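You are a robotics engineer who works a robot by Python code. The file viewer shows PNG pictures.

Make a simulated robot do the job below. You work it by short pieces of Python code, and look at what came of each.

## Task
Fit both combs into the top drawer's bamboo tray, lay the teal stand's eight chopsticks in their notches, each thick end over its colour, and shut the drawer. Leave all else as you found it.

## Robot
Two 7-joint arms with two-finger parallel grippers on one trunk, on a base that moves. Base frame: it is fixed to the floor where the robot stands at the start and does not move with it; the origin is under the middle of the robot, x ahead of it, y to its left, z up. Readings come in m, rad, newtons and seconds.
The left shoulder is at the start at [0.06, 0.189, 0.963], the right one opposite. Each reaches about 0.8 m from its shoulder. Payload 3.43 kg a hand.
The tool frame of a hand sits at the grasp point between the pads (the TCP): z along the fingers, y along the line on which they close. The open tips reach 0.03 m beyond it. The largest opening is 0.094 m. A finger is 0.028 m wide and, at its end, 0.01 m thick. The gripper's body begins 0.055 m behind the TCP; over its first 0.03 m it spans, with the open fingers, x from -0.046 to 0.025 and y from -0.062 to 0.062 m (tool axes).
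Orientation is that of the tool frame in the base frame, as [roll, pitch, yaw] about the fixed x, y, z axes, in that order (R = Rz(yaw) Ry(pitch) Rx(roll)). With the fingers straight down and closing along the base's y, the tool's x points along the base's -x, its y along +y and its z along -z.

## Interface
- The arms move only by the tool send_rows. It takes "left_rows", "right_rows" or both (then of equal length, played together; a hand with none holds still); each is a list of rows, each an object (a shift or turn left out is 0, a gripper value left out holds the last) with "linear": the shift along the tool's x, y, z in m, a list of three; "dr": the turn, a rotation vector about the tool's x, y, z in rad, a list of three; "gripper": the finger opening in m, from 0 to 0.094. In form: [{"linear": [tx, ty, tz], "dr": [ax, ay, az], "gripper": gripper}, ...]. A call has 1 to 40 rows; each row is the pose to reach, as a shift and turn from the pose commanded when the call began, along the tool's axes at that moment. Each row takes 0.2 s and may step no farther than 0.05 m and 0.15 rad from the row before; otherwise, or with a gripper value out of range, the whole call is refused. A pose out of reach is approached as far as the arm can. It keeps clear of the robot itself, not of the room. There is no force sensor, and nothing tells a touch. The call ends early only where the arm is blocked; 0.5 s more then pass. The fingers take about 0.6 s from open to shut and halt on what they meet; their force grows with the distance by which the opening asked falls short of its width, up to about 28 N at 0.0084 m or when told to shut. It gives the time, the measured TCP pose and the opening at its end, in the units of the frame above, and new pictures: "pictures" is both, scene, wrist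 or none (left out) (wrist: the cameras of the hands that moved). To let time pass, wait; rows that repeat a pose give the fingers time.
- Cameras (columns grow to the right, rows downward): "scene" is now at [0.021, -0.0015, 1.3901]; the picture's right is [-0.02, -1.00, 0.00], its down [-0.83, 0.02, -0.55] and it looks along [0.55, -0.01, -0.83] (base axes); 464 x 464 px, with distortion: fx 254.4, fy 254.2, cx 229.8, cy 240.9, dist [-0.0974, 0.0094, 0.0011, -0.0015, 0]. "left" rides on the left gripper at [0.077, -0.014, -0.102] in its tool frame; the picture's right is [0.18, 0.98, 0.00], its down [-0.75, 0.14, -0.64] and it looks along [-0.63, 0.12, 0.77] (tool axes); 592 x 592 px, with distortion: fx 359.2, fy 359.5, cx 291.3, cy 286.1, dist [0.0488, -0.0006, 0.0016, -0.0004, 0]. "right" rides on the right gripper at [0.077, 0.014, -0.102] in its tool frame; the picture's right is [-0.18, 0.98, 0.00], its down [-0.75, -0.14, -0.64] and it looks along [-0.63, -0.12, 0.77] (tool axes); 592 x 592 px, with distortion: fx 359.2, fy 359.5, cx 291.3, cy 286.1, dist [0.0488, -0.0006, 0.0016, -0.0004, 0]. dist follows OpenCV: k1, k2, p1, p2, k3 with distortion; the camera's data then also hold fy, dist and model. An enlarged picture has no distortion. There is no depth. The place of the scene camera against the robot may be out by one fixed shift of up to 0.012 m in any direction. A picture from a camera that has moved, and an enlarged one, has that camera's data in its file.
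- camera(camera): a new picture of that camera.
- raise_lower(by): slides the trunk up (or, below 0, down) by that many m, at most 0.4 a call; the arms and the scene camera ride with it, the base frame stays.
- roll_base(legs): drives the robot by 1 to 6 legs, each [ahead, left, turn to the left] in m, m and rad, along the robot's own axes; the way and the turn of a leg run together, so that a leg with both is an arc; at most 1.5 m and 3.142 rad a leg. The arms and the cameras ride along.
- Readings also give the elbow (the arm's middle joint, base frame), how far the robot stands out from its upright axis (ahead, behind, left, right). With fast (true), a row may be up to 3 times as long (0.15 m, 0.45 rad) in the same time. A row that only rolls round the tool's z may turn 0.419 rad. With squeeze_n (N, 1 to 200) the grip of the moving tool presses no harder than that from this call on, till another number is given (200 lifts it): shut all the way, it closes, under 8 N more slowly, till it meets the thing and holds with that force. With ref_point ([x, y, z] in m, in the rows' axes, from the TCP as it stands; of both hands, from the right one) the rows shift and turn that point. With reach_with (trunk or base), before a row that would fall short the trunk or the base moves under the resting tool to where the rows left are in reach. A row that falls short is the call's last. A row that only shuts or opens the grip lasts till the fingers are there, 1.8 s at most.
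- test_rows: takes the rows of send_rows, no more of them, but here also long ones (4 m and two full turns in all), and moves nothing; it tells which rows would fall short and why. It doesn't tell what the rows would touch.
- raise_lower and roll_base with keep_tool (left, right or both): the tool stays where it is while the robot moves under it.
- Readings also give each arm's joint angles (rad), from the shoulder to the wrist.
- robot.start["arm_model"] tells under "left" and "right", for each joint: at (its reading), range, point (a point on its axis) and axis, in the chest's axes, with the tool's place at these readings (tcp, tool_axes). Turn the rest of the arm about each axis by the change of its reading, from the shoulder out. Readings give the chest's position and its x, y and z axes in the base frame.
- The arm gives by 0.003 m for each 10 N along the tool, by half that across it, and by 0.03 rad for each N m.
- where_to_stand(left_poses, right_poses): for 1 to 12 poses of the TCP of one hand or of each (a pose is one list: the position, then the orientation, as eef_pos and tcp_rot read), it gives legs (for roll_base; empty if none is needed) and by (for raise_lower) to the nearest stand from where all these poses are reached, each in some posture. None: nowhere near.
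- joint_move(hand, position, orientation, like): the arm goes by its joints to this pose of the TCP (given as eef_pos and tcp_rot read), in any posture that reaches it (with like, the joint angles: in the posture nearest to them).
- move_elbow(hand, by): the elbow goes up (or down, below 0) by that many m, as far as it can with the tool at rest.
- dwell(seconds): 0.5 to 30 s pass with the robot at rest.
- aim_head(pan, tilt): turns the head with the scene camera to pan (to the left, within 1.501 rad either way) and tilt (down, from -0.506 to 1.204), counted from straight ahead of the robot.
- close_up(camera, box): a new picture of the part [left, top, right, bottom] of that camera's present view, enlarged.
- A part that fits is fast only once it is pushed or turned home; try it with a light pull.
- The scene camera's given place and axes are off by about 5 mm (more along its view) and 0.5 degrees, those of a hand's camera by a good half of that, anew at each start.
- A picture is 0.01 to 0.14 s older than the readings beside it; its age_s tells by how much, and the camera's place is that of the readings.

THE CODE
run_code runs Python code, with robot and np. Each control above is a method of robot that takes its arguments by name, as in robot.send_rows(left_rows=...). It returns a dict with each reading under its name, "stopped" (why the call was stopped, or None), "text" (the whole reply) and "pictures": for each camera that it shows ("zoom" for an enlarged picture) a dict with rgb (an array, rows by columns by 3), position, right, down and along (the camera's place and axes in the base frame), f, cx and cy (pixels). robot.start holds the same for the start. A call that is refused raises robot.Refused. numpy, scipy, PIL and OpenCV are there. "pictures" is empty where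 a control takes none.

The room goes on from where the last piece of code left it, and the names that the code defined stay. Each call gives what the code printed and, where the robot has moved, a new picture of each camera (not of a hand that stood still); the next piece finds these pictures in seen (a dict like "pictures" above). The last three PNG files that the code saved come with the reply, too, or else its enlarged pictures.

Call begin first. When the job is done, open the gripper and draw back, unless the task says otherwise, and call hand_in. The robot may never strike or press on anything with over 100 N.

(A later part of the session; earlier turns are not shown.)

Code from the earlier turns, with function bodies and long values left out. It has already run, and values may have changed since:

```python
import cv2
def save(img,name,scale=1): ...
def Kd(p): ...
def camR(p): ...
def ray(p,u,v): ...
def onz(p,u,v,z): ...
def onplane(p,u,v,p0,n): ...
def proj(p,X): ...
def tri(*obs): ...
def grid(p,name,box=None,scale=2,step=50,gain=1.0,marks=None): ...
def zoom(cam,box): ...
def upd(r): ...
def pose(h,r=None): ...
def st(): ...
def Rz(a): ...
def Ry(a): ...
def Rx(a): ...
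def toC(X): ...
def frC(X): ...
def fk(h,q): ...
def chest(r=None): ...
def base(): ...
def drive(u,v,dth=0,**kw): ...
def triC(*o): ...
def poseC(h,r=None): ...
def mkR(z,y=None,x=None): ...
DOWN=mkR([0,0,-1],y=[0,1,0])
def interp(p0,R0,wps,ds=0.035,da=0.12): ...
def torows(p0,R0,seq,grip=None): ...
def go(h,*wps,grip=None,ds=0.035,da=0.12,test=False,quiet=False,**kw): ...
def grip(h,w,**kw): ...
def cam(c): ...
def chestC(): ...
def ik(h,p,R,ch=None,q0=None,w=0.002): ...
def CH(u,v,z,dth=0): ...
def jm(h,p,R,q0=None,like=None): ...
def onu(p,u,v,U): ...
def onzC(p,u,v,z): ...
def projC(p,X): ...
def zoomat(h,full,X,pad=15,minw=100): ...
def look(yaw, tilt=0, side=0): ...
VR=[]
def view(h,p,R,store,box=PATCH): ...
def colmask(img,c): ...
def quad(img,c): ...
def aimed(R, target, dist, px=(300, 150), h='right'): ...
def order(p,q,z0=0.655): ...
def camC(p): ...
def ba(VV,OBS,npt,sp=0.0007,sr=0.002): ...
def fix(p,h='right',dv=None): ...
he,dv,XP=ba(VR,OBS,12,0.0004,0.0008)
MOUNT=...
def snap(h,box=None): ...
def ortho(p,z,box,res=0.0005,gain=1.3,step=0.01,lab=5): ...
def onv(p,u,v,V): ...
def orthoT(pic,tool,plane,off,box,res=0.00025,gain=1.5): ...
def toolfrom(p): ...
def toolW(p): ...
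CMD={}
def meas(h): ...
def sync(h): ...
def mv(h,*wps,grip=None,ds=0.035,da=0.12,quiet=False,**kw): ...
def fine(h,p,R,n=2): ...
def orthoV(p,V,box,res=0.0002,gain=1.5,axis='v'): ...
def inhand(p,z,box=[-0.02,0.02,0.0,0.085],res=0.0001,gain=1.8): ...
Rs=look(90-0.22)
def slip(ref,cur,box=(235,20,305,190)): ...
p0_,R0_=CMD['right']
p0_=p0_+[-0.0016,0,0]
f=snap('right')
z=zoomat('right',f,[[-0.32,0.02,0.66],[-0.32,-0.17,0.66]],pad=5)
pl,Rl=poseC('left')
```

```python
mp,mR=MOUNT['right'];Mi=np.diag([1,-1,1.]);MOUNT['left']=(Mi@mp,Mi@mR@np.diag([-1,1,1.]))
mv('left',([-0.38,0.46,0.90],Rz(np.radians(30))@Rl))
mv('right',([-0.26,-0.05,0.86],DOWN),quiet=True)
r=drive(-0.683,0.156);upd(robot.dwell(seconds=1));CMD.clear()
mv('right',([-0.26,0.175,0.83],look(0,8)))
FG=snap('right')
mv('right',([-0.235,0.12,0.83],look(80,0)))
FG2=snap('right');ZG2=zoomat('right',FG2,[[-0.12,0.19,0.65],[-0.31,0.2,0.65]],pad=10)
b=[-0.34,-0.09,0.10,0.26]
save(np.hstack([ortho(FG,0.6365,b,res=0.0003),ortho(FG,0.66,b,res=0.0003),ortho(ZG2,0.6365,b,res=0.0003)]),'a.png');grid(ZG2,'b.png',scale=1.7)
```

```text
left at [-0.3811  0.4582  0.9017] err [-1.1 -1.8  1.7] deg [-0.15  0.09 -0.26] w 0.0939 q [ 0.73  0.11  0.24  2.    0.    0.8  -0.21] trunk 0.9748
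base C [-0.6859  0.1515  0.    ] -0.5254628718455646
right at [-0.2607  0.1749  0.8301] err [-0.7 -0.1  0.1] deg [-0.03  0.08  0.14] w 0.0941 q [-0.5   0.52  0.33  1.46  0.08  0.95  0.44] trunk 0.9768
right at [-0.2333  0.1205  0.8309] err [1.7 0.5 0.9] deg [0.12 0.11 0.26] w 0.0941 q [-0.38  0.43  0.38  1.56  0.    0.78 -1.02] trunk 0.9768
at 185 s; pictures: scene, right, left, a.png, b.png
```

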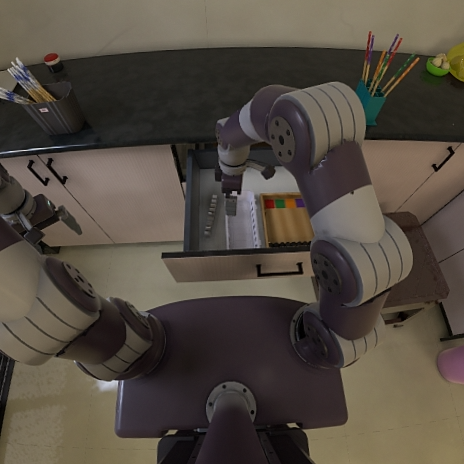

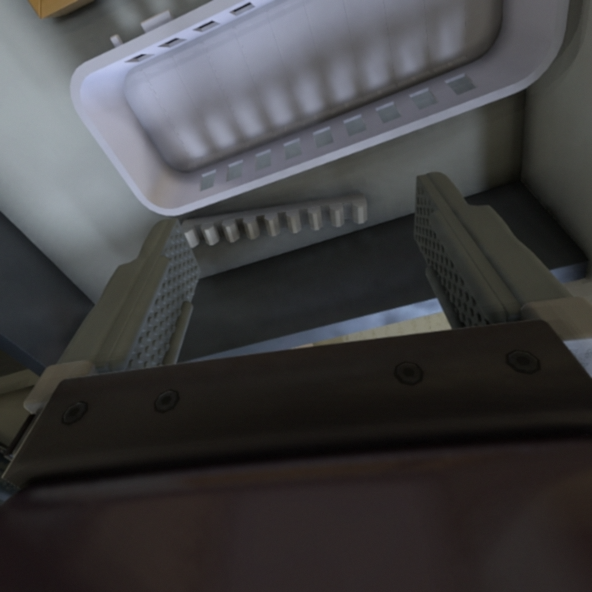

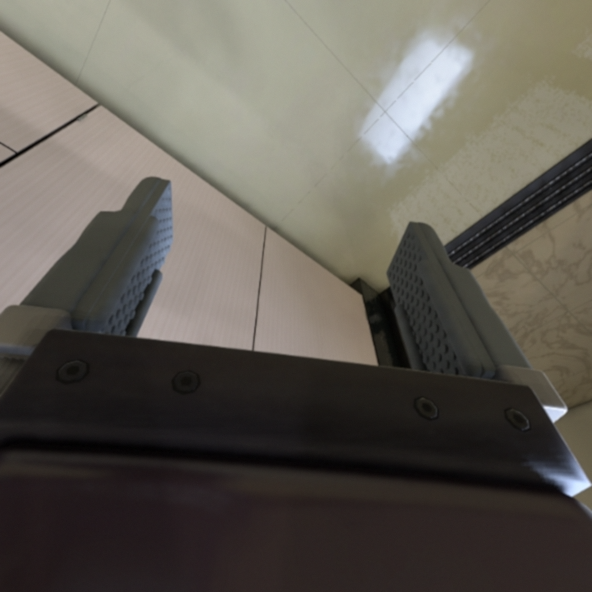

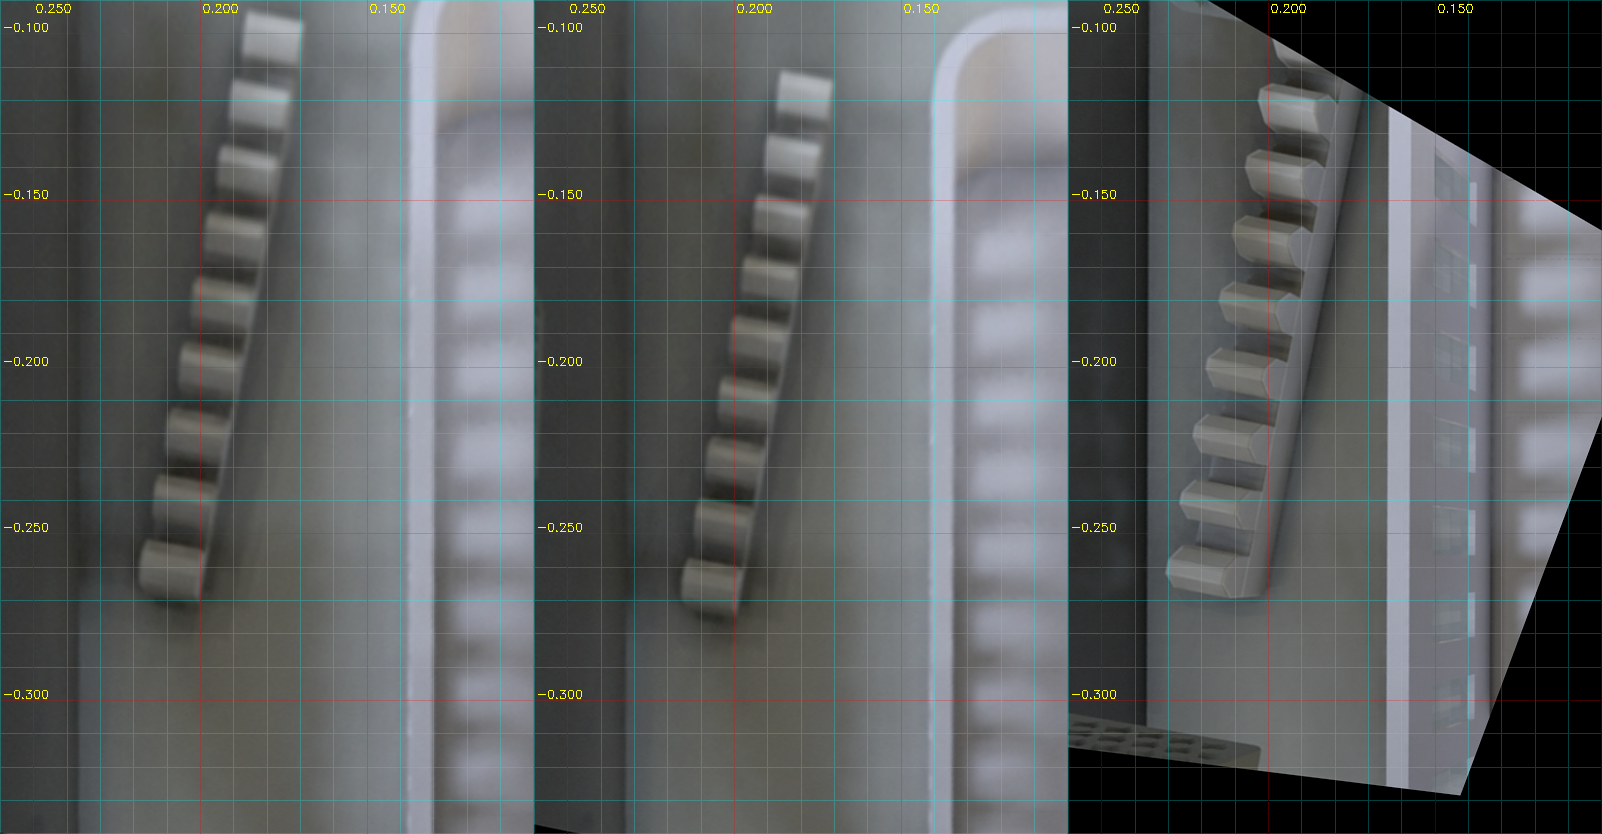

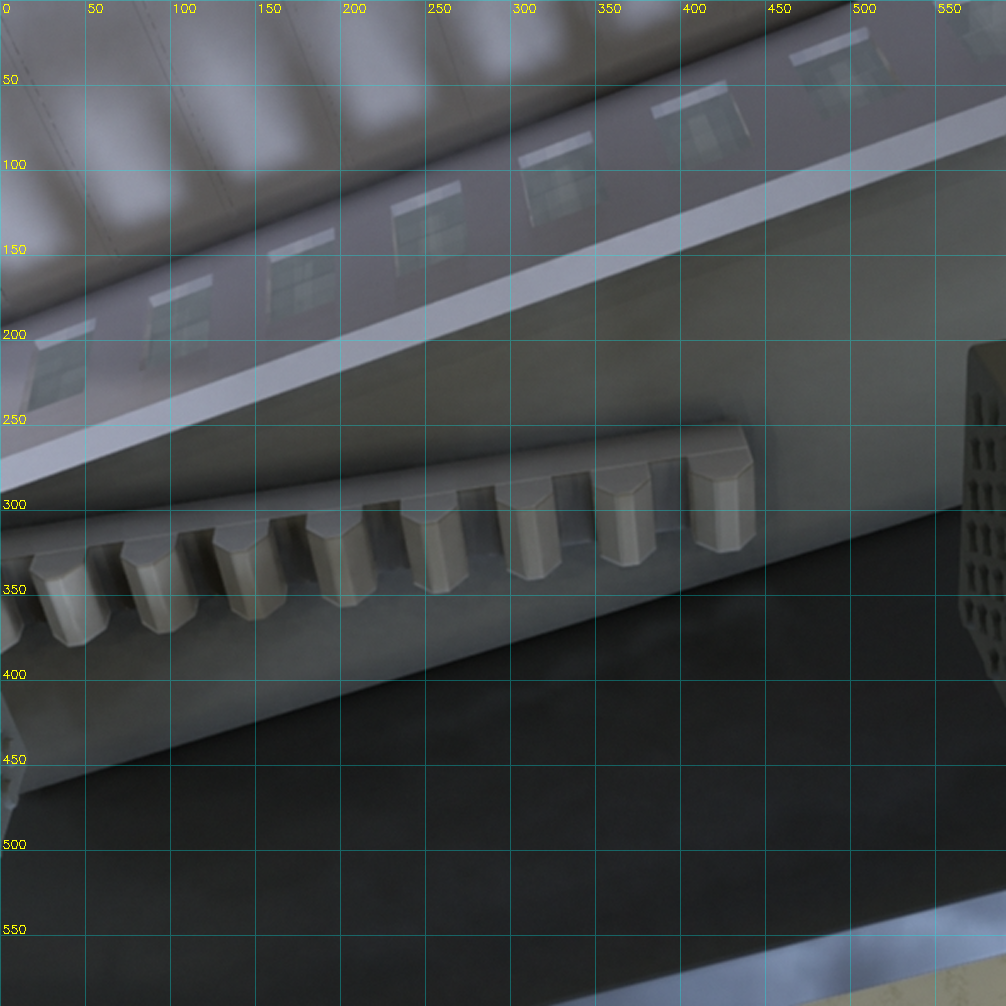

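```python
Rg=Rz(np.radians(-10.7))@Rx(np.radians(8))@DOWN
tipc=np.array([-0.1914,0.1935,0.6435]);pg=tipc-0.03*Rg[:,2];print(pg,Rg[:,2])
mv('right',([-0.22,0.16,0.82],Rg),(pg+[0,-0.005,0.09],Rg),grip=0.03)
mv('right',(pg+[0,0,0.028],Rg),ds=0.015,quiet=True)
f=fine('right',pg+[0,0,0.028],Rg)
z=snap('right',[130,0,470,340])
save(np.hstack([ortho(z,0.66,[-0.28,-0.10,0.15,0.25],res=0.0002,gain=1.6),cv2.resize(grid(z,None,scale=1,gain=1.7),(900,900))]),'a.png')
```

```text
[-0.1922  0.1894  0.6732] [ 0.0258  0.1368 -0.9903]
right at [-0.1909  0.1867  0.7642] err [1.2 2.3 0.9] deg [0.05 0.18 0.23] w 0.03 q [-0.43  0.71  0.35  1.32  0.18  0.68  0.47] trunk 0.9768
fine err [-0.   0.8 -0.9] [ 0.02  0.18 -0.27]
Traceback (most recent call last):
  File "code51", line 8, in <module>
    save(np.hstack([ortho(z,0.66,[-0.28,-0.10,0.15,0.25],res=0.0002,gain=1.6),cv2.resize(grid(z,None,scale=1,gain=1.7),(900,900))]),'a.png')
         ~~~~~~~~~^^^^^^^^^^^^^^^^^^^^^^^^^^^^^^^^^^^^^^^^^^^^^^^^^^^^^^^^^^^^^^^^^^^^^^^^^^^^^^^^^^^^^^^^^^^^^^^^^^^^^^^^^^^^^^^^^
ValueError: all the input array dimensions except for the concatenation axis must match exactly, but along dimension 0, the array at index 0 has size 901 and the array at index 1 has size 900
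at 191 s; pictures: scene, right, 308_zoom.png
```

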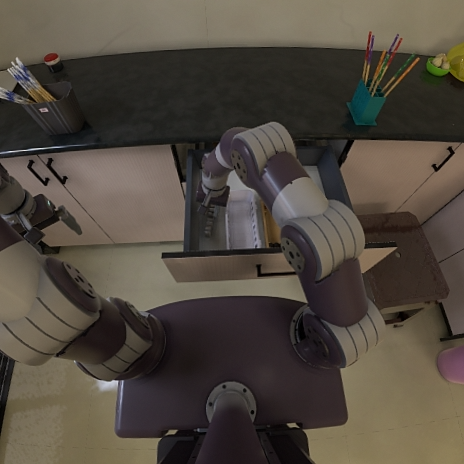

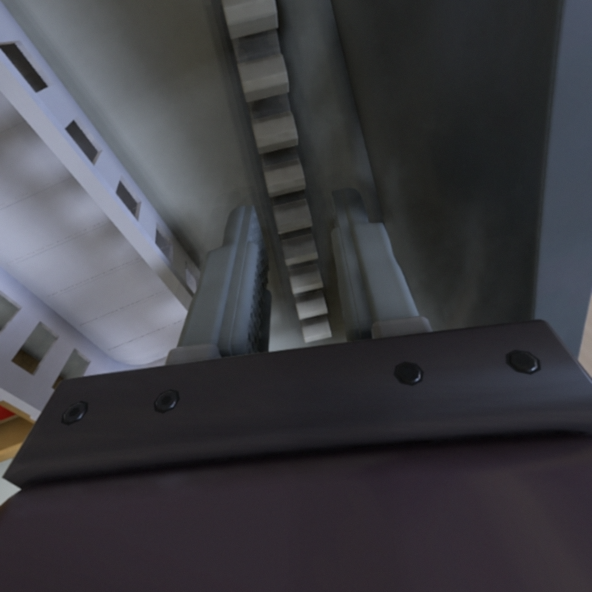

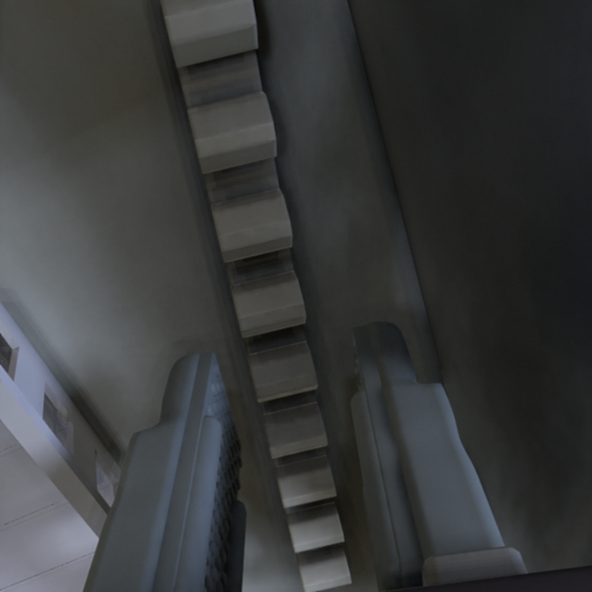

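```python
def hs(*ims):
    H=max(i.shape[0] for i in ims);return np.hstack([np.pad(i,((0,H-i.shape[0]),(0,0),(0,0))) for i in ims])
def vs(*ims):
    W=max(i.shape[1] for i in ims);return np.vstack([np.pad(i,((0,0),(0,W-i.shape[1]),(0,0))) for i in ims])
print('ridge mid tooth',onzC(z,284,383,0.66),'wall top',onv(f,548,150,0.236))
a=ortho(z,0.66,[-0.28,-0.10,0.15,0.25],res=0.0002,gain=1.6)
mv('right',(pg,Rg),ds=0.007)
grip('right',0,squeeze_n=10);grip('right',0,squeeze_n=200)
za=snap('right',[150,0,450,300]);print(meas('right')[0])
save(hs(a,inhand(za,0.0135)),'a.png')
```

```text
ridge mid tooth [-0.1892  0.1931  0.66  ] wall top [-0.2362  0.236   0.7534]
right at [-0.1937  0.1913  0.6723] err [-1.5  1.9 -0.9] deg [-0.    0.16 -0.2 ] w 0.03 q [-0.44  0.91  0.41  1.23  0.23  0.53  0.44] trunk 0.9768
width 0.016
width 0.0157
[-0.1938  0.1912  0.6723]
at 195 s; pictures: scene, right, a.png
```

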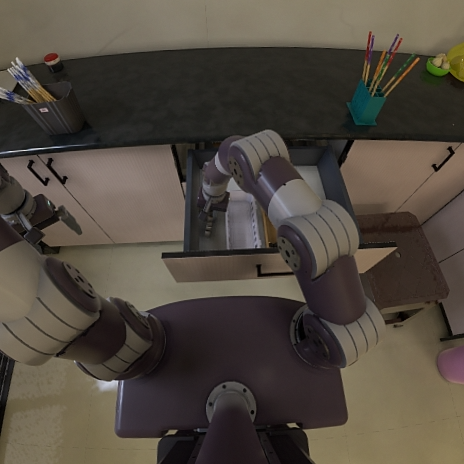

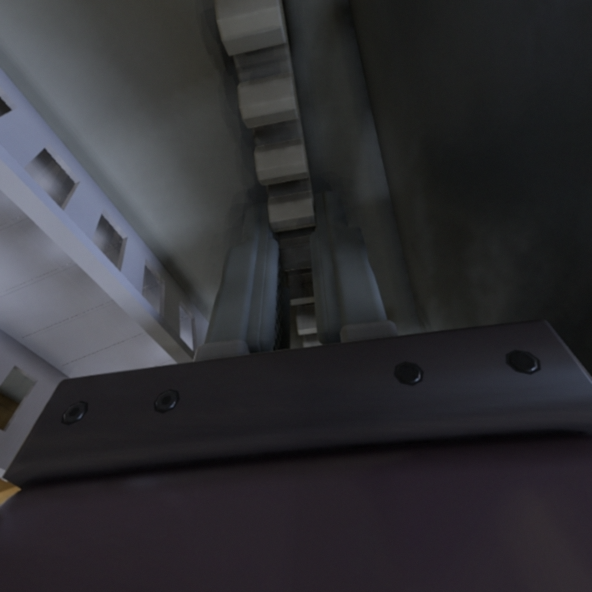

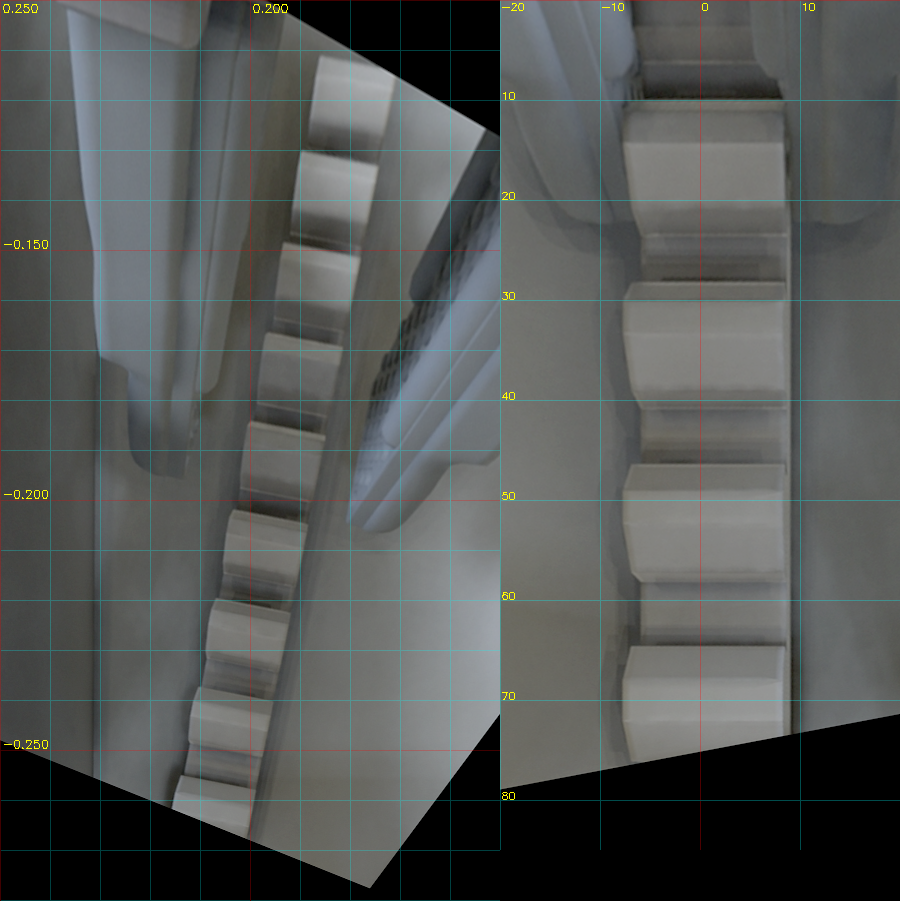

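```python
mv('right',(pg+[0,-0.003,0.02],Rg),ds=0.006,quiet=True)
mv('right',(pg+[0,-0.012,0.09],Rg),ds=0.015)
mv('right',([-0.22,0.05,0.775],look(0)),([-0.22,-0.07,0.76],look(0)),([-0.20,-0.08,0.75],Rs),ds=0.025,da=0.09)
zb=snap('right',[150,0,450,300])
def stretch(im):
    lo,hi=np.percentile(im,[2,98]);return np.clip((im-lo)/(hi-lo)*255,0,255).astype(np.uint8)
save(hs(inhand(zb,0.0125),stretch(inhand(zb,0.0125,gain=1)),grid(zb,None,scale=1.4,step=0)),'a.png')
```

```text
right at [-0.1915  0.18    0.7622] err [ 0.7  2.6 -1. ] deg [-0.06  0.1  -0.13] w 0.0157 q [-0.42  0.7   0.37  1.34  0.18  0.66  0.46] trunk 0.9768
right at [-0.2005 -0.0796  0.7477] err [-0.5  0.4 -2.3] deg [-0.12 -0.03  0.08] w 0.0157 q [ 0.1   0.59  0.46  1.49 -0.    0.6  -1.67] trunk 0.9762
at 203 s; pictures: scene, right, a.png
```

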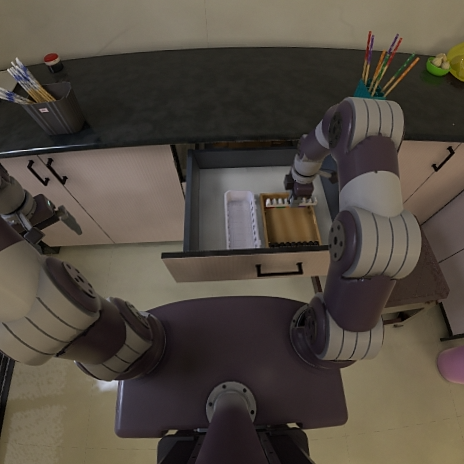

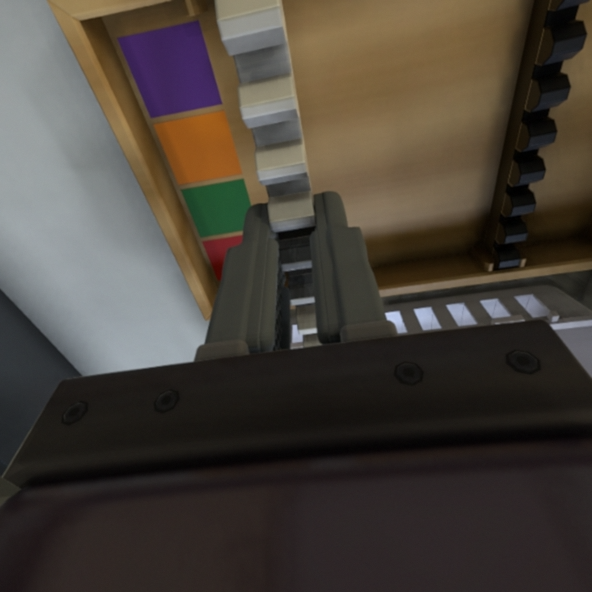

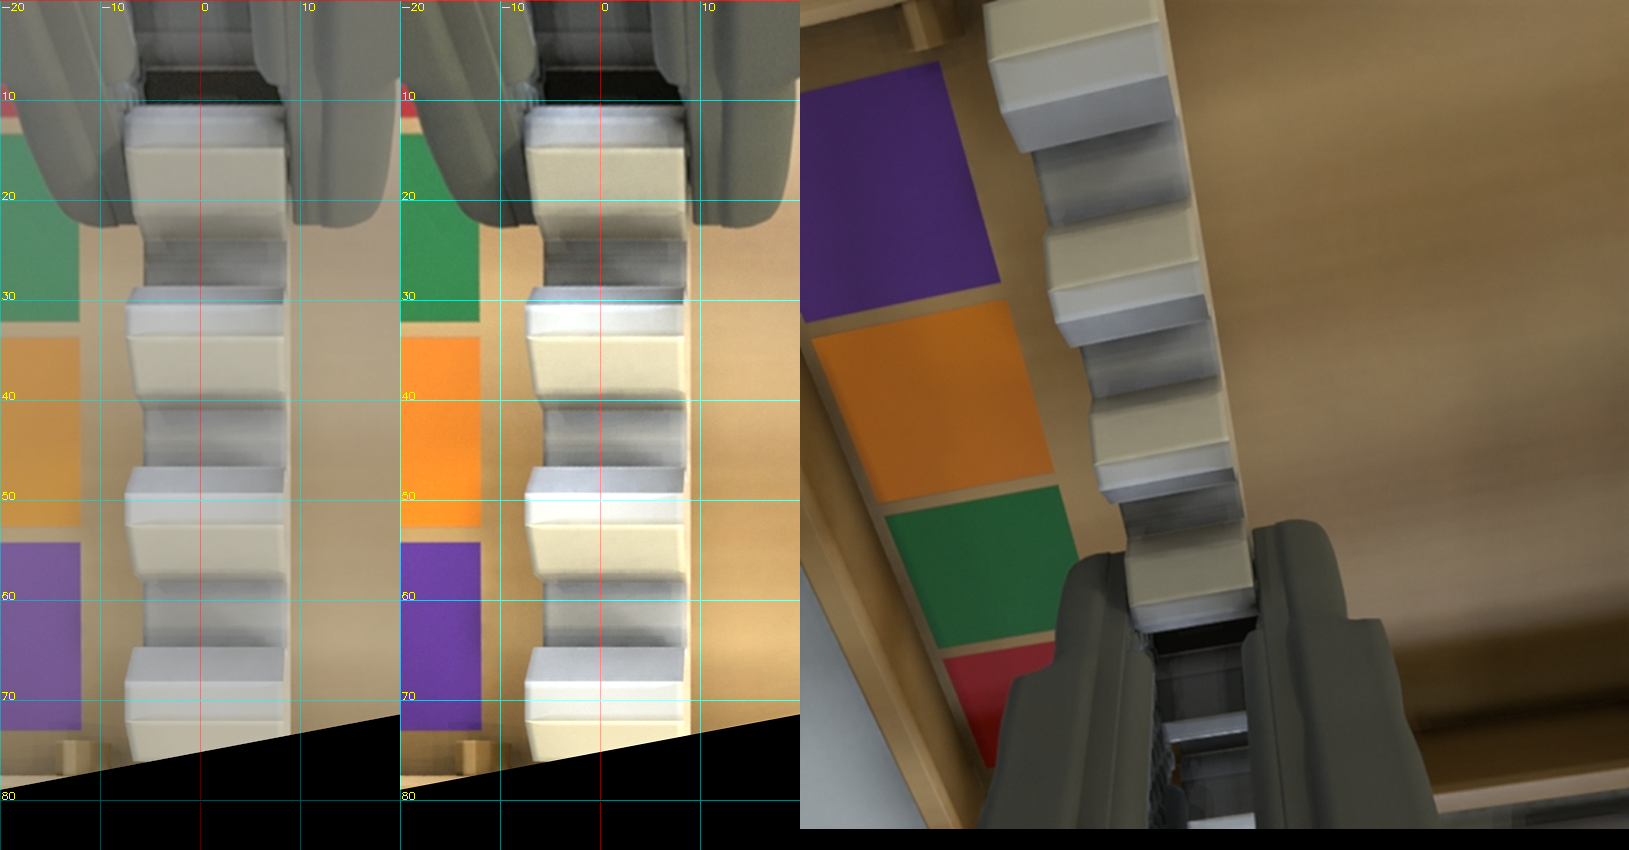

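```python
def trayoff(h='right',cols=('red','green','purple')):
    f=snap(h);z=zoomat(h,f,XP,pad=10);D=[];Xs=[]
    for k,c in enumerate(['red','green','purple']):
        if c not in cols: continue
        q=quad(z['rgb'],c)
        if q is None: continue
        X=order(z,q,0.6414)[1];d=X-XP[4*k:4*k+4];print(c,np.round(d[:,:2]*1000,1).tolist())
    return z
ps=np.array([-0.1824+0.0004,-0.0755-0.0065,0.6774])
mv('right',(ps+[0,0,0.034],Rs),ds=0.012,quiet=True)
f=fine('right',ps+[0,0,0.034],Rs)
z=trayoff();print(toolfrom(z)[0])
zs=zoom('scene',[250,175,330,255])
save(hs(grid(z,None,scale=1.3,gain=1.4,marks=projC(z,XP)),cv2.resize(grid(zs,None,step=0,gain=1.4),(769,769))),'a.png')
```

```text
fine err [ 0.6 -0.6 -0.6] [-0.13 -0.01 -0.06]
green [[14.7, -0.8], [20.1, -21.1], [0.2, -0.7], [0.4, -2.8]]
purple [[4.0, 0.1], [3.3, -0.2], [-0.1, 0.0], [0.3, -0.2]]
[-0.1812 -0.0828  0.7107]
at 206 s; pictures: scene, right, a.png
```

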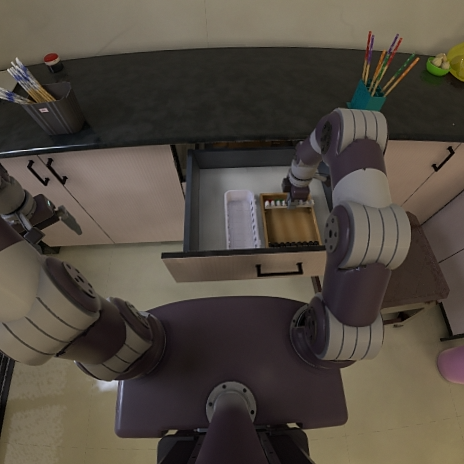

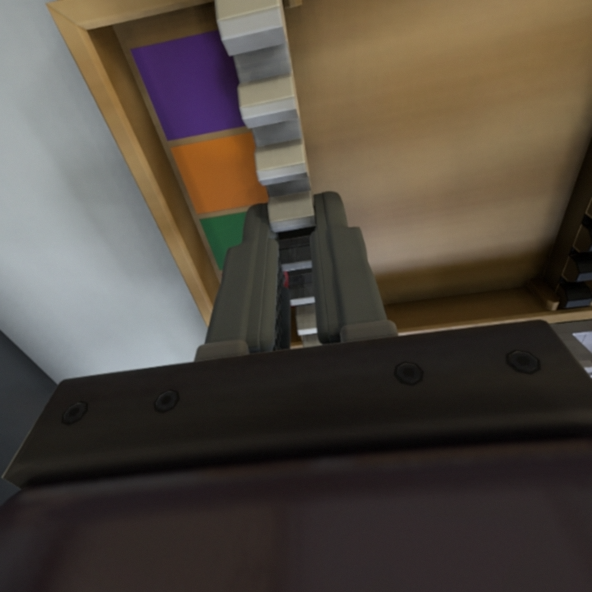

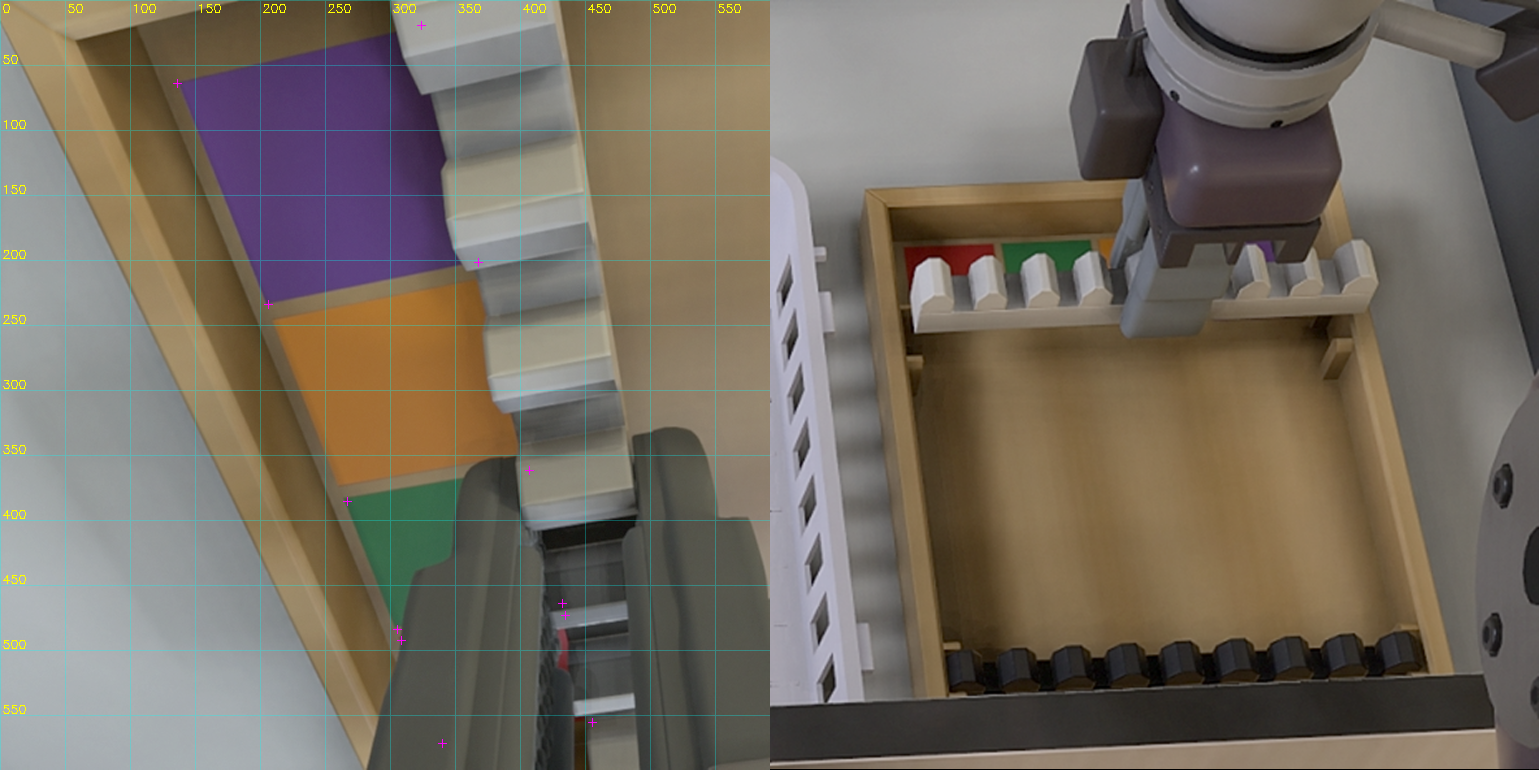

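```python
p0_,R0_=CMD['right'];p0_=p0_+[-0.0006,0.0005,0];ims=[]
for dz in [0.007,0.011,0.015,0.02,0.026,0.031,0.035,0.038]:
    mv('right',(p0_-[0,0,dz],R0_),ds=0.002)
    ims.append(inhand(snap('right',[150,0,450,300]),0.0135,res=0.0002))
    if meas('right')[0][2]-(p0_[2]-dz)>0.003: break
save(np.hstack(ims),'a.png')
```

```text
right at [-0.1831 -0.0815  0.7051] err [-0.5 -0.   0.7] deg [-0.15 -0.04 -0.09] w 0.0157 q [ 0.1   0.73  0.46  1.38 -0.    0.56 -1.66] trunk 0.9762
right at [-0.1844 -0.0815  0.7011] err [-1.8  0.   0.7] deg [-0.07 -0.01 -0.04] w 0.0157 q [ 0.1   0.74  0.47  1.38 -0.    0.56 -1.66] trunk 0.9762
right at [-0.1827 -0.0818  0.6977] err [-0.1 -0.3  1.3] deg [ 0.23 -0.12 -0.04] w 0.0157 q [ 0.1   0.75  0.47  1.37  0.01  0.55 -1.68] trunk 0.9762
right at [-0.1831 -0.0812  0.6926] err [-0.5  0.3  1.2] deg [ 0.   -0.12  0.14] w 0.0157 q [ 0.1   0.76  0.47  1.36  0.    0.54 -1.67] trunk 0.9762
right at [-0.1831 -0.0813  0.6865] err [-0.5  0.2  1.1] deg [ 0.04 -0.19  0.14] w 0.0157 q [ 0.1   0.78  0.47  1.36  0.    0.53 -1.67] trunk 0.9762
right at [-0.1829 -0.0811  0.6807] err [-0.3  0.4  0.3] deg [ 0.03 -0.13  0.21] w 0.0157 q [ 0.1   0.79  0.48  1.35  0.    0.53 -1.68] trunk 0.9762
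right at [-0.1819 -0.0816  0.6781] err [ 0.7 -0.1  1.7] deg [ 0.09 -0.14  0.29] w 0.0157 q [ 0.1   0.8   0.48  1.34  0.    0.52 -1.68] trunk 0.9762
right at [-0.1819 -0.0813  0.678 ] err [0.7 0.2 4.6] deg [ 0.1  -0.21  0.37] w 0.0157 q [ 0.1   0.8   0.48  1.34  0.    0.52 -1.68] trunk 0.9753
at 213 s; pictures: scene, right, a.png
```

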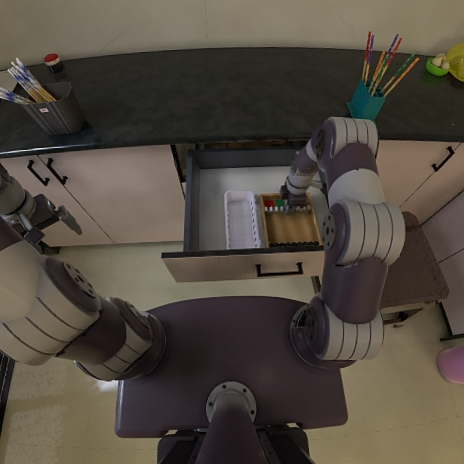

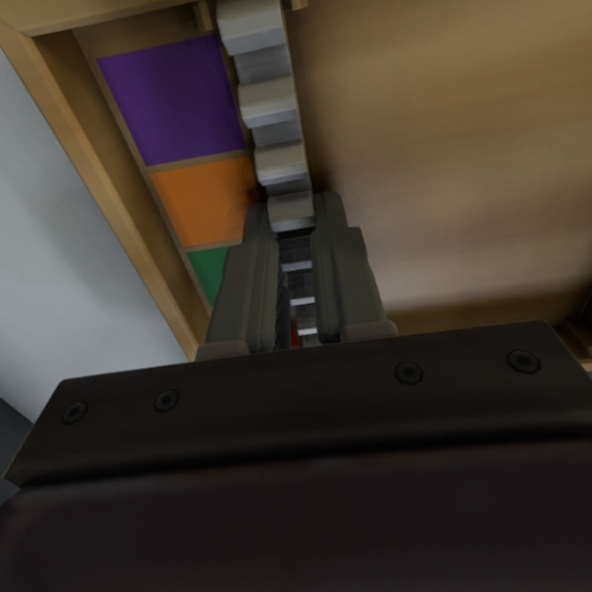

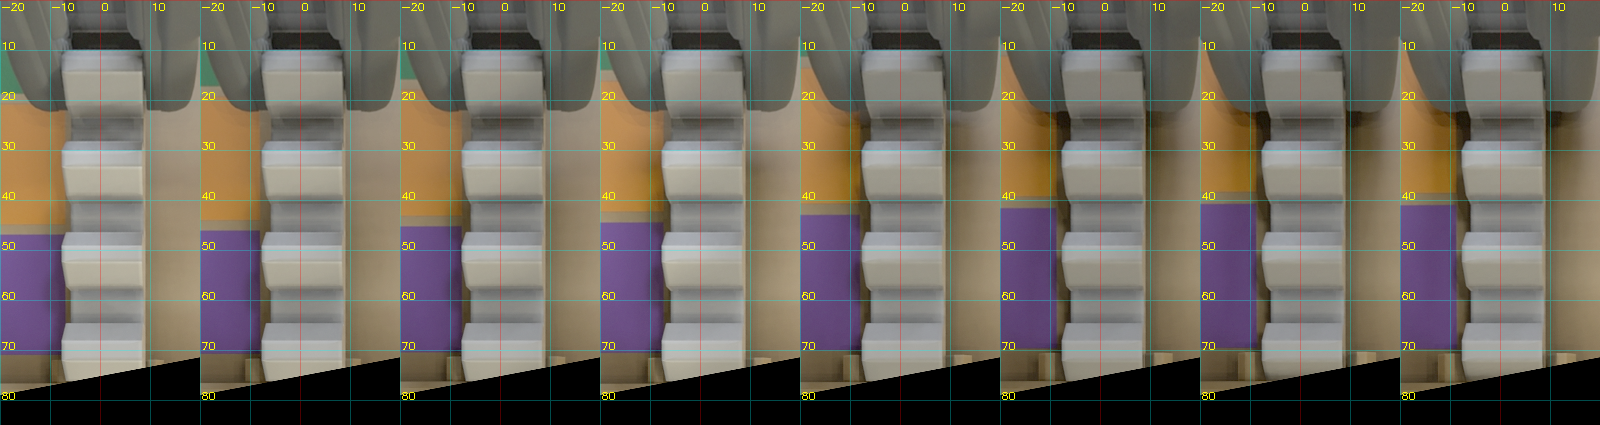

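```python
mv('right',(p0_-[0,0,0.0345],R0_),ds=0.002,quiet=True)
grip('right',0.032)
mv('right',(p0_+[0,0,0.03],R0_),ds=0.012,quiet=True)
mv('right',([-0.22,-0.08,0.80],R0_),quiet=True)
mv('right',([-0.26,-0.09,0.83],look(0,8)),grip=0.094)
FT1=snap('right');ZT1=zoomat('right',FT1,[[-0.18,0.02,0.66],[-0.18,-0.17,0.66]],pad=5);ZT1b=zoomat('right',FT1,[[-0.32,0.02,0.66],[-0.32,-0.17,0.66]],pad=5)
mv('right',([-0.15,-0.09,0.82],look(0,0)),quiet=True)
FT2=snap('right');ZT2=zoomat('right',FT2,[[-0.18,0.02,0.66],[-0.18,-0.17,0.66]],pad=5)
save(vs(orthoV(ZT1,-0.1904,[-0.17,0.02,0.635,0.68],res=0.00013,axis='u'),ortho(ZT2,0.665,[-0.20,-0.165,-0.17,0.02],res=0.00013)[:,::-1],ortho(ZT1b,0.665,[-0.34,-0.30,-0.17,0.02],res=0.00013)[:,::-1]),'a.png')
grid(ZT1,'b.png',scale=1.5,step=0,gain=1.3)
```

```text
width 0.0315
right at [-0.2608 -0.0904  0.8312] err [-0.8 -0.4  1.2] deg [ 0.14 -0.09 -0.01] w 0.0937 q [ 0.13  0.34  0.43  1.65 -0.02  0.86 -0.12] trunk 0.9759
at 221 s; pictures: scene, right, a.png, b.png
```

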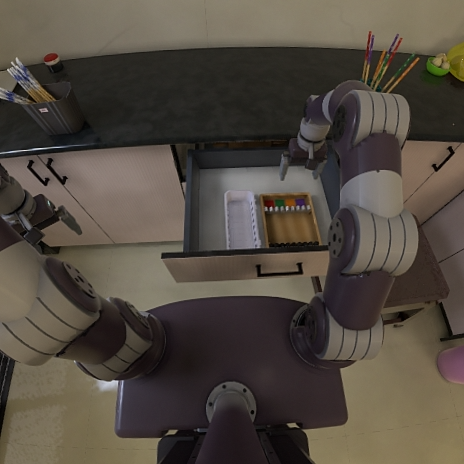

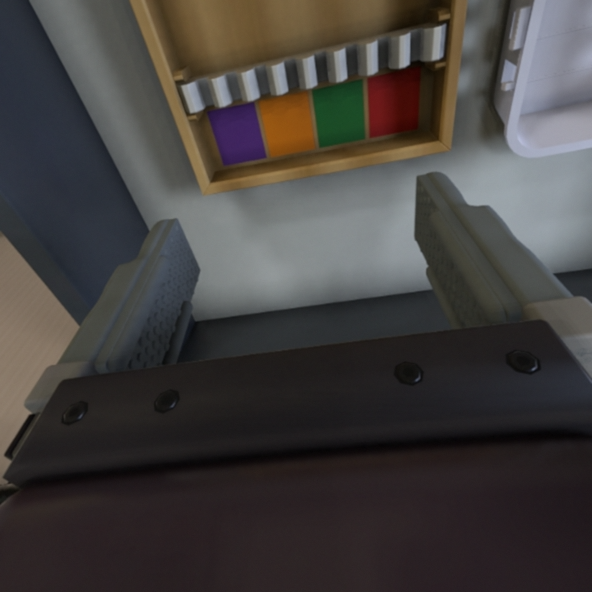

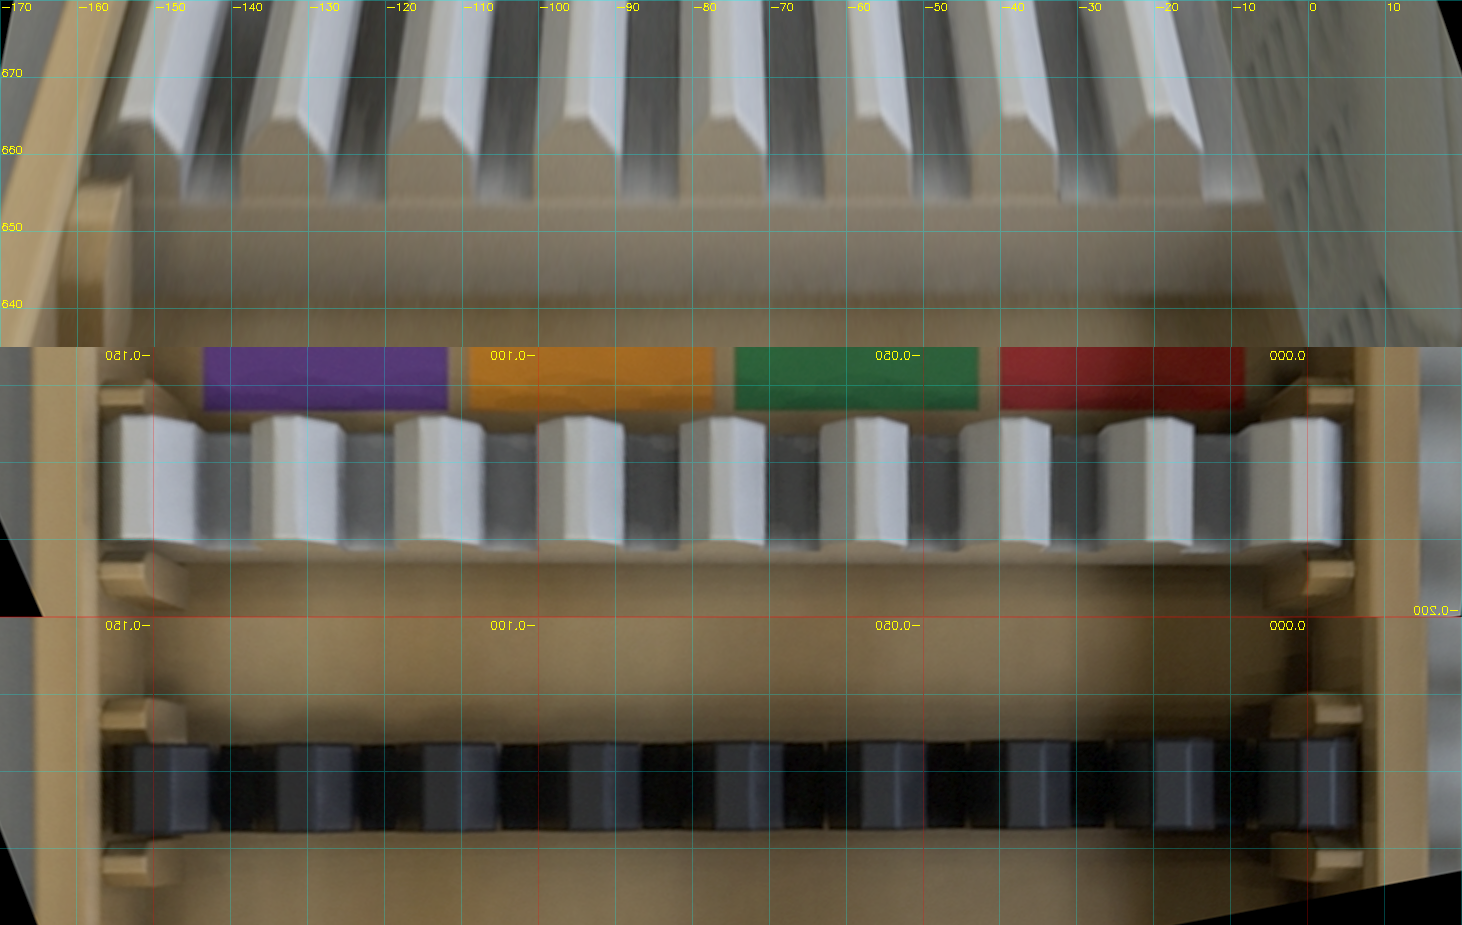

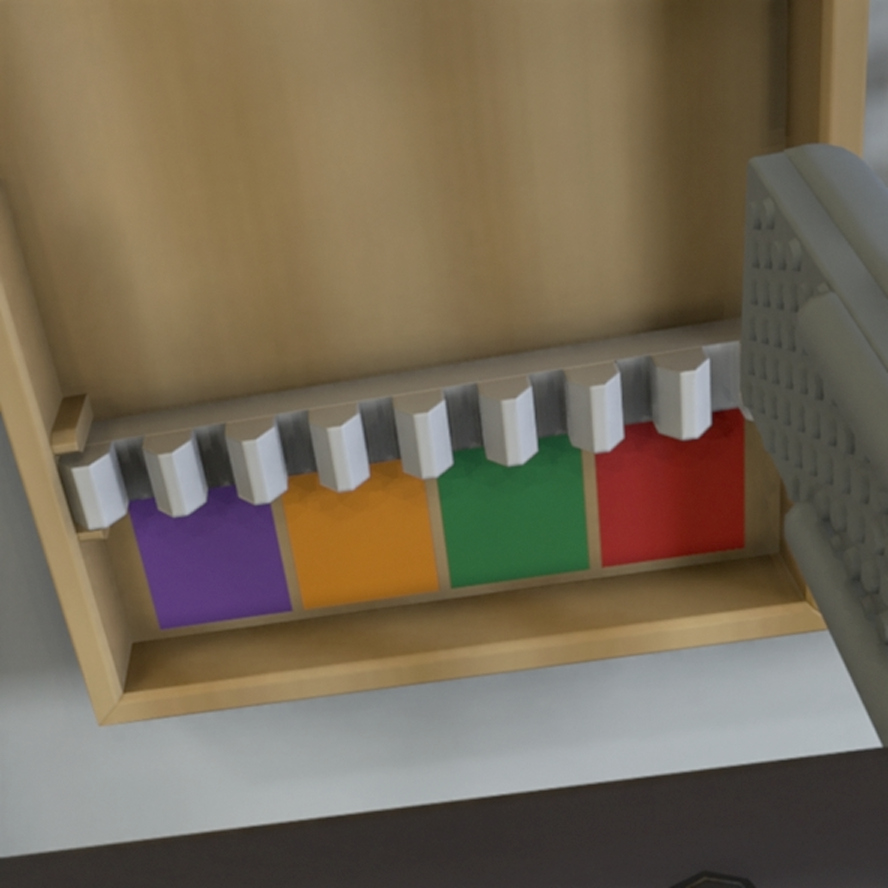

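```python
mv('right',([-0.30,-0.10,0.86],DOWN),quiet=True)
upd(robot.raise_lower(by=0.10))
r=drive(-0.675,0.04);upd(robot.dwell(seconds=1));CMD.clear()
mv('right',([-0.28,-0.02,0.96],DOWN),quiet=True)
r=upd(robot.aim_head(pan=-0.3,tilt=0.85));S7=snap('scene')
ZS7=zoomat('scene',S7,[[0.1,-0.33,0.85],[0.15,-0.25,1.1],[0.1,-0.45,1.1]],pad=10);grid(ZS7,'a.png',scale=2,gain=1.4)
print(chestC()[0])
```

```text
base C [-0.6708  0.0416  0.    ] -0.2389839742801527
[-0.6702  0.0414  1.0752]
at 229 s; pictures: scene, right, left, a.png
```

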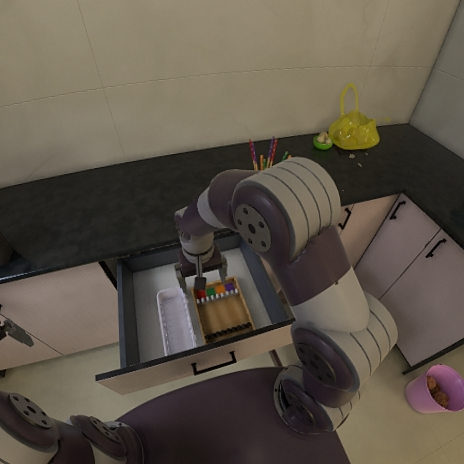

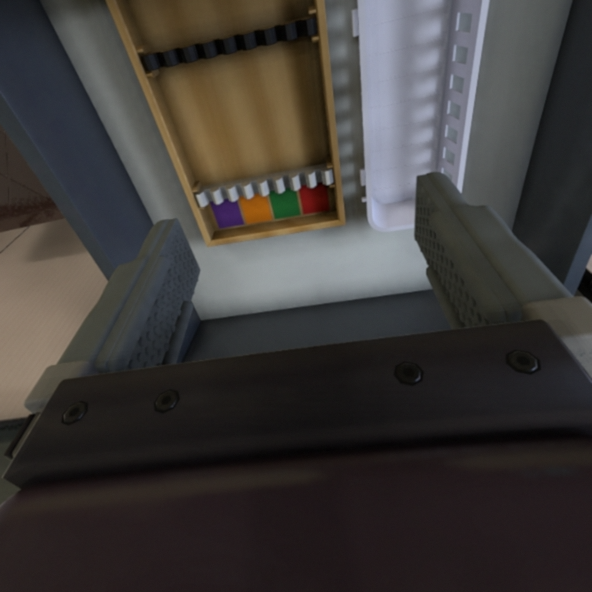

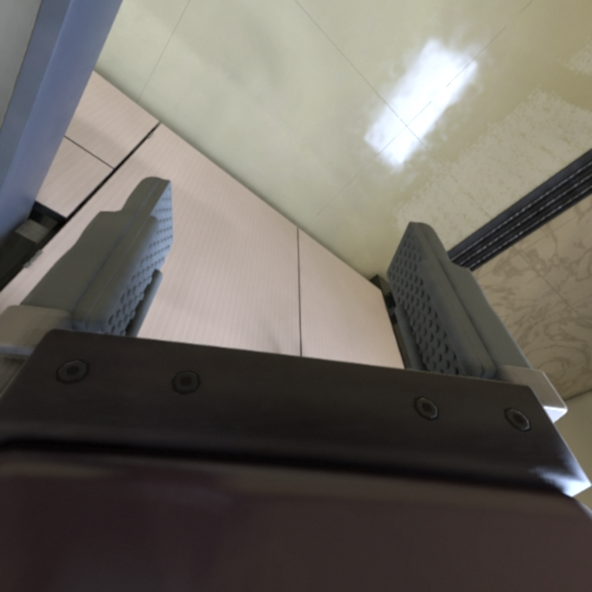

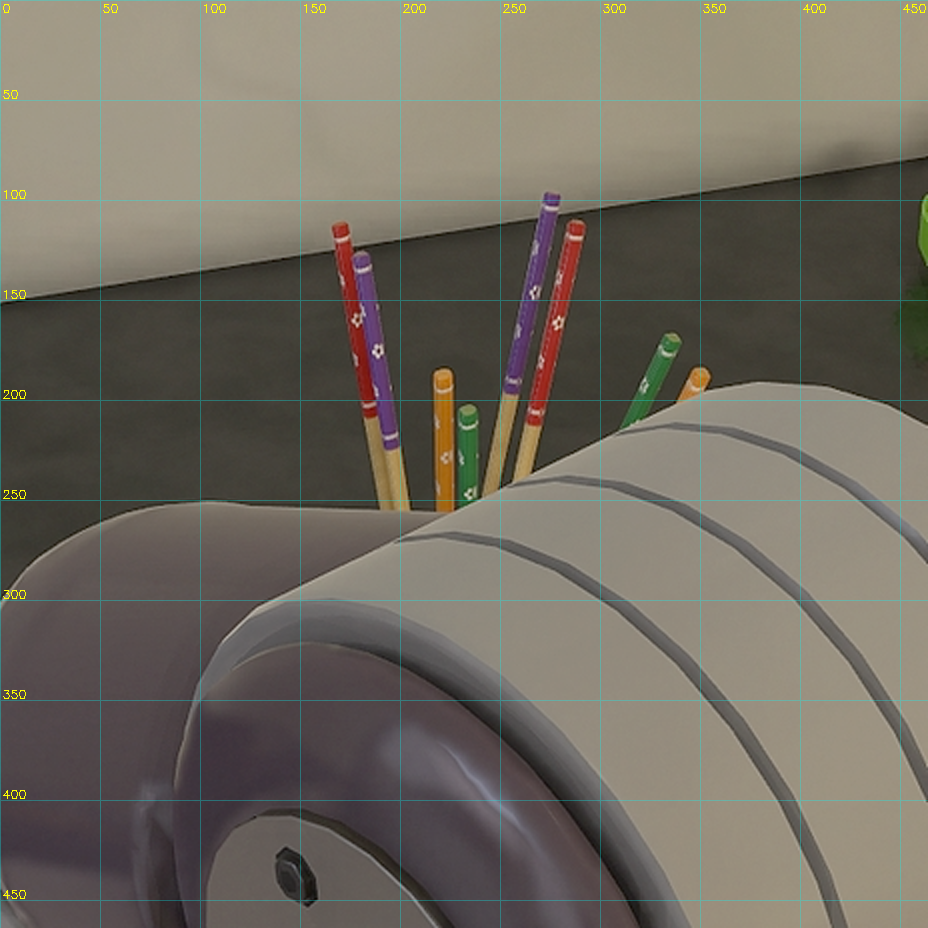

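```python
def fwd(yaw,pitch,roll=0):
    # fingers pointing along yaw (deg), pitch deg below level; camera underneath
    return Rz(np.radians(yaw))@Ry(np.radians(pitch-90))@DOWN@Rz(np.radians(roll))
def aimed(R,target,dist,px=(300,150),h='right'):
    f=VR[0][0];tp,tR=toolW(f);o,w=ray(f,*px);o=tR.T@(o-tp);w=tR.T@w
    return np.array(target)-R@(o+w*dist)
T=np.array([0.12,-0.33,0.99])
VP=[]
for yaw,pit in [(-12,35),(-50,35),(20,35),(-15,62)]:
    R=fwd(yaw,pit);p=aimed(R,T,0.36,px=(300,175));q,e,m=ik('right',p,R,q0=[0.3,0.4,0.5,1.6,0,-0.8,0]);print(p,np.round(q,2),round(e,4),round(m,2));VP.append((p,R,q))
```

```text
[-0.0998 -0.2778  1.0712] [ 0.26  0.21  0.31  1.82 -0.3  -0.16  0.26] 0.0 0.52
[-0.021  -0.1536  1.0712] [-0.25  0.75  0.    1.3   2.01 -0.95 -1.37] 0.0 0.46
[-0.094  -0.4022  1.0712] [ 0.71  0.67  0.03  1.42 -1.95 -0.88  1.33] 0.0001 0.48
[-0.0373 -0.2823  1.1649] [ 0.22  0.62 -0.08  1.13 -0.02  0.94  0.05] 0.0203 0.02
at 229 s; pictures: none, as the robot has not moved
```

```python
SB=[[0.12,-0.33,0.86],[0.2,-0.27,1.09],[0.03,-0.33,1.09],[0.1,-0.43,1.09]]
VS=[]
def sview(p,R,q0,joint=True):
    if joint: jm('right',p,R,q0=q0);CMD.clear()
    else: mv('right',(p,R),quiet=True)
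    upd(robot.dwell(seconds=0.5));f=snap('right');z=zoomat('right',f,SB,pad=15);VS.append((f,z))
mv('right',([-0.24,-0.22,1.05],look(-13,-12)),quiet=True)
R=fwd(-13,42);sview(aimed(R,T,0.36,px=(300,175)),R,[0.3,0.4,0.5,1.6,0,-0.2,0])
R=fwd(-10,15);sview(aimed(R,T,0.38,px=(300,175))+[0,0,0.01],R,[0.3,0.4,0.5,1.6,0,-0.8,0])
R=fwd(-50,18);sview(aimed(R,T,0.36,px=(300,175))+[0,0,0.02],R,[-0.2,0.6,0.2,1.4,1.2,-1,-0.8])
save(hs(*[grid(z,None,scale=1.1,gain=1.3) for f,z in VS]),'a.png')
```

```text
ik [ 0.24  0.22  0.29  1.64  0.09  0.16 -0.1 ] 0.0 0.53
right at [-0.0873 -0.2771  1.0991] deg [ 0.16  0.24 -0.1 ] [0.243, 0.175, 0.372, 1.578, 0.089, 0.183, -0.098] trunk 1.0753
ik [ 0.32  0.25  0.67  1.93 -0.17 -1.02  0.05] 0.0 0.56
right at [-0.1348 -0.2782  0.9964] deg [-0.02  0.   -0.26] [0.325, 0.201, 0.766, 1.866, -0.171, -1.004, 0.054] trunk 1.0799
ik [-0.33  0.78  0.22  1.34  1.55 -1.09 -0.85] 0.0 0.68
right at [-0.0297 -0.1422  1.0219] deg [-0.05 -0.06 -0.03] [-0.33, 0.726, 0.318, 1.285, 1.553, -1.089, -0.866] trunk 1.0775
at 239 s; pictures: scene, right, a.png
```

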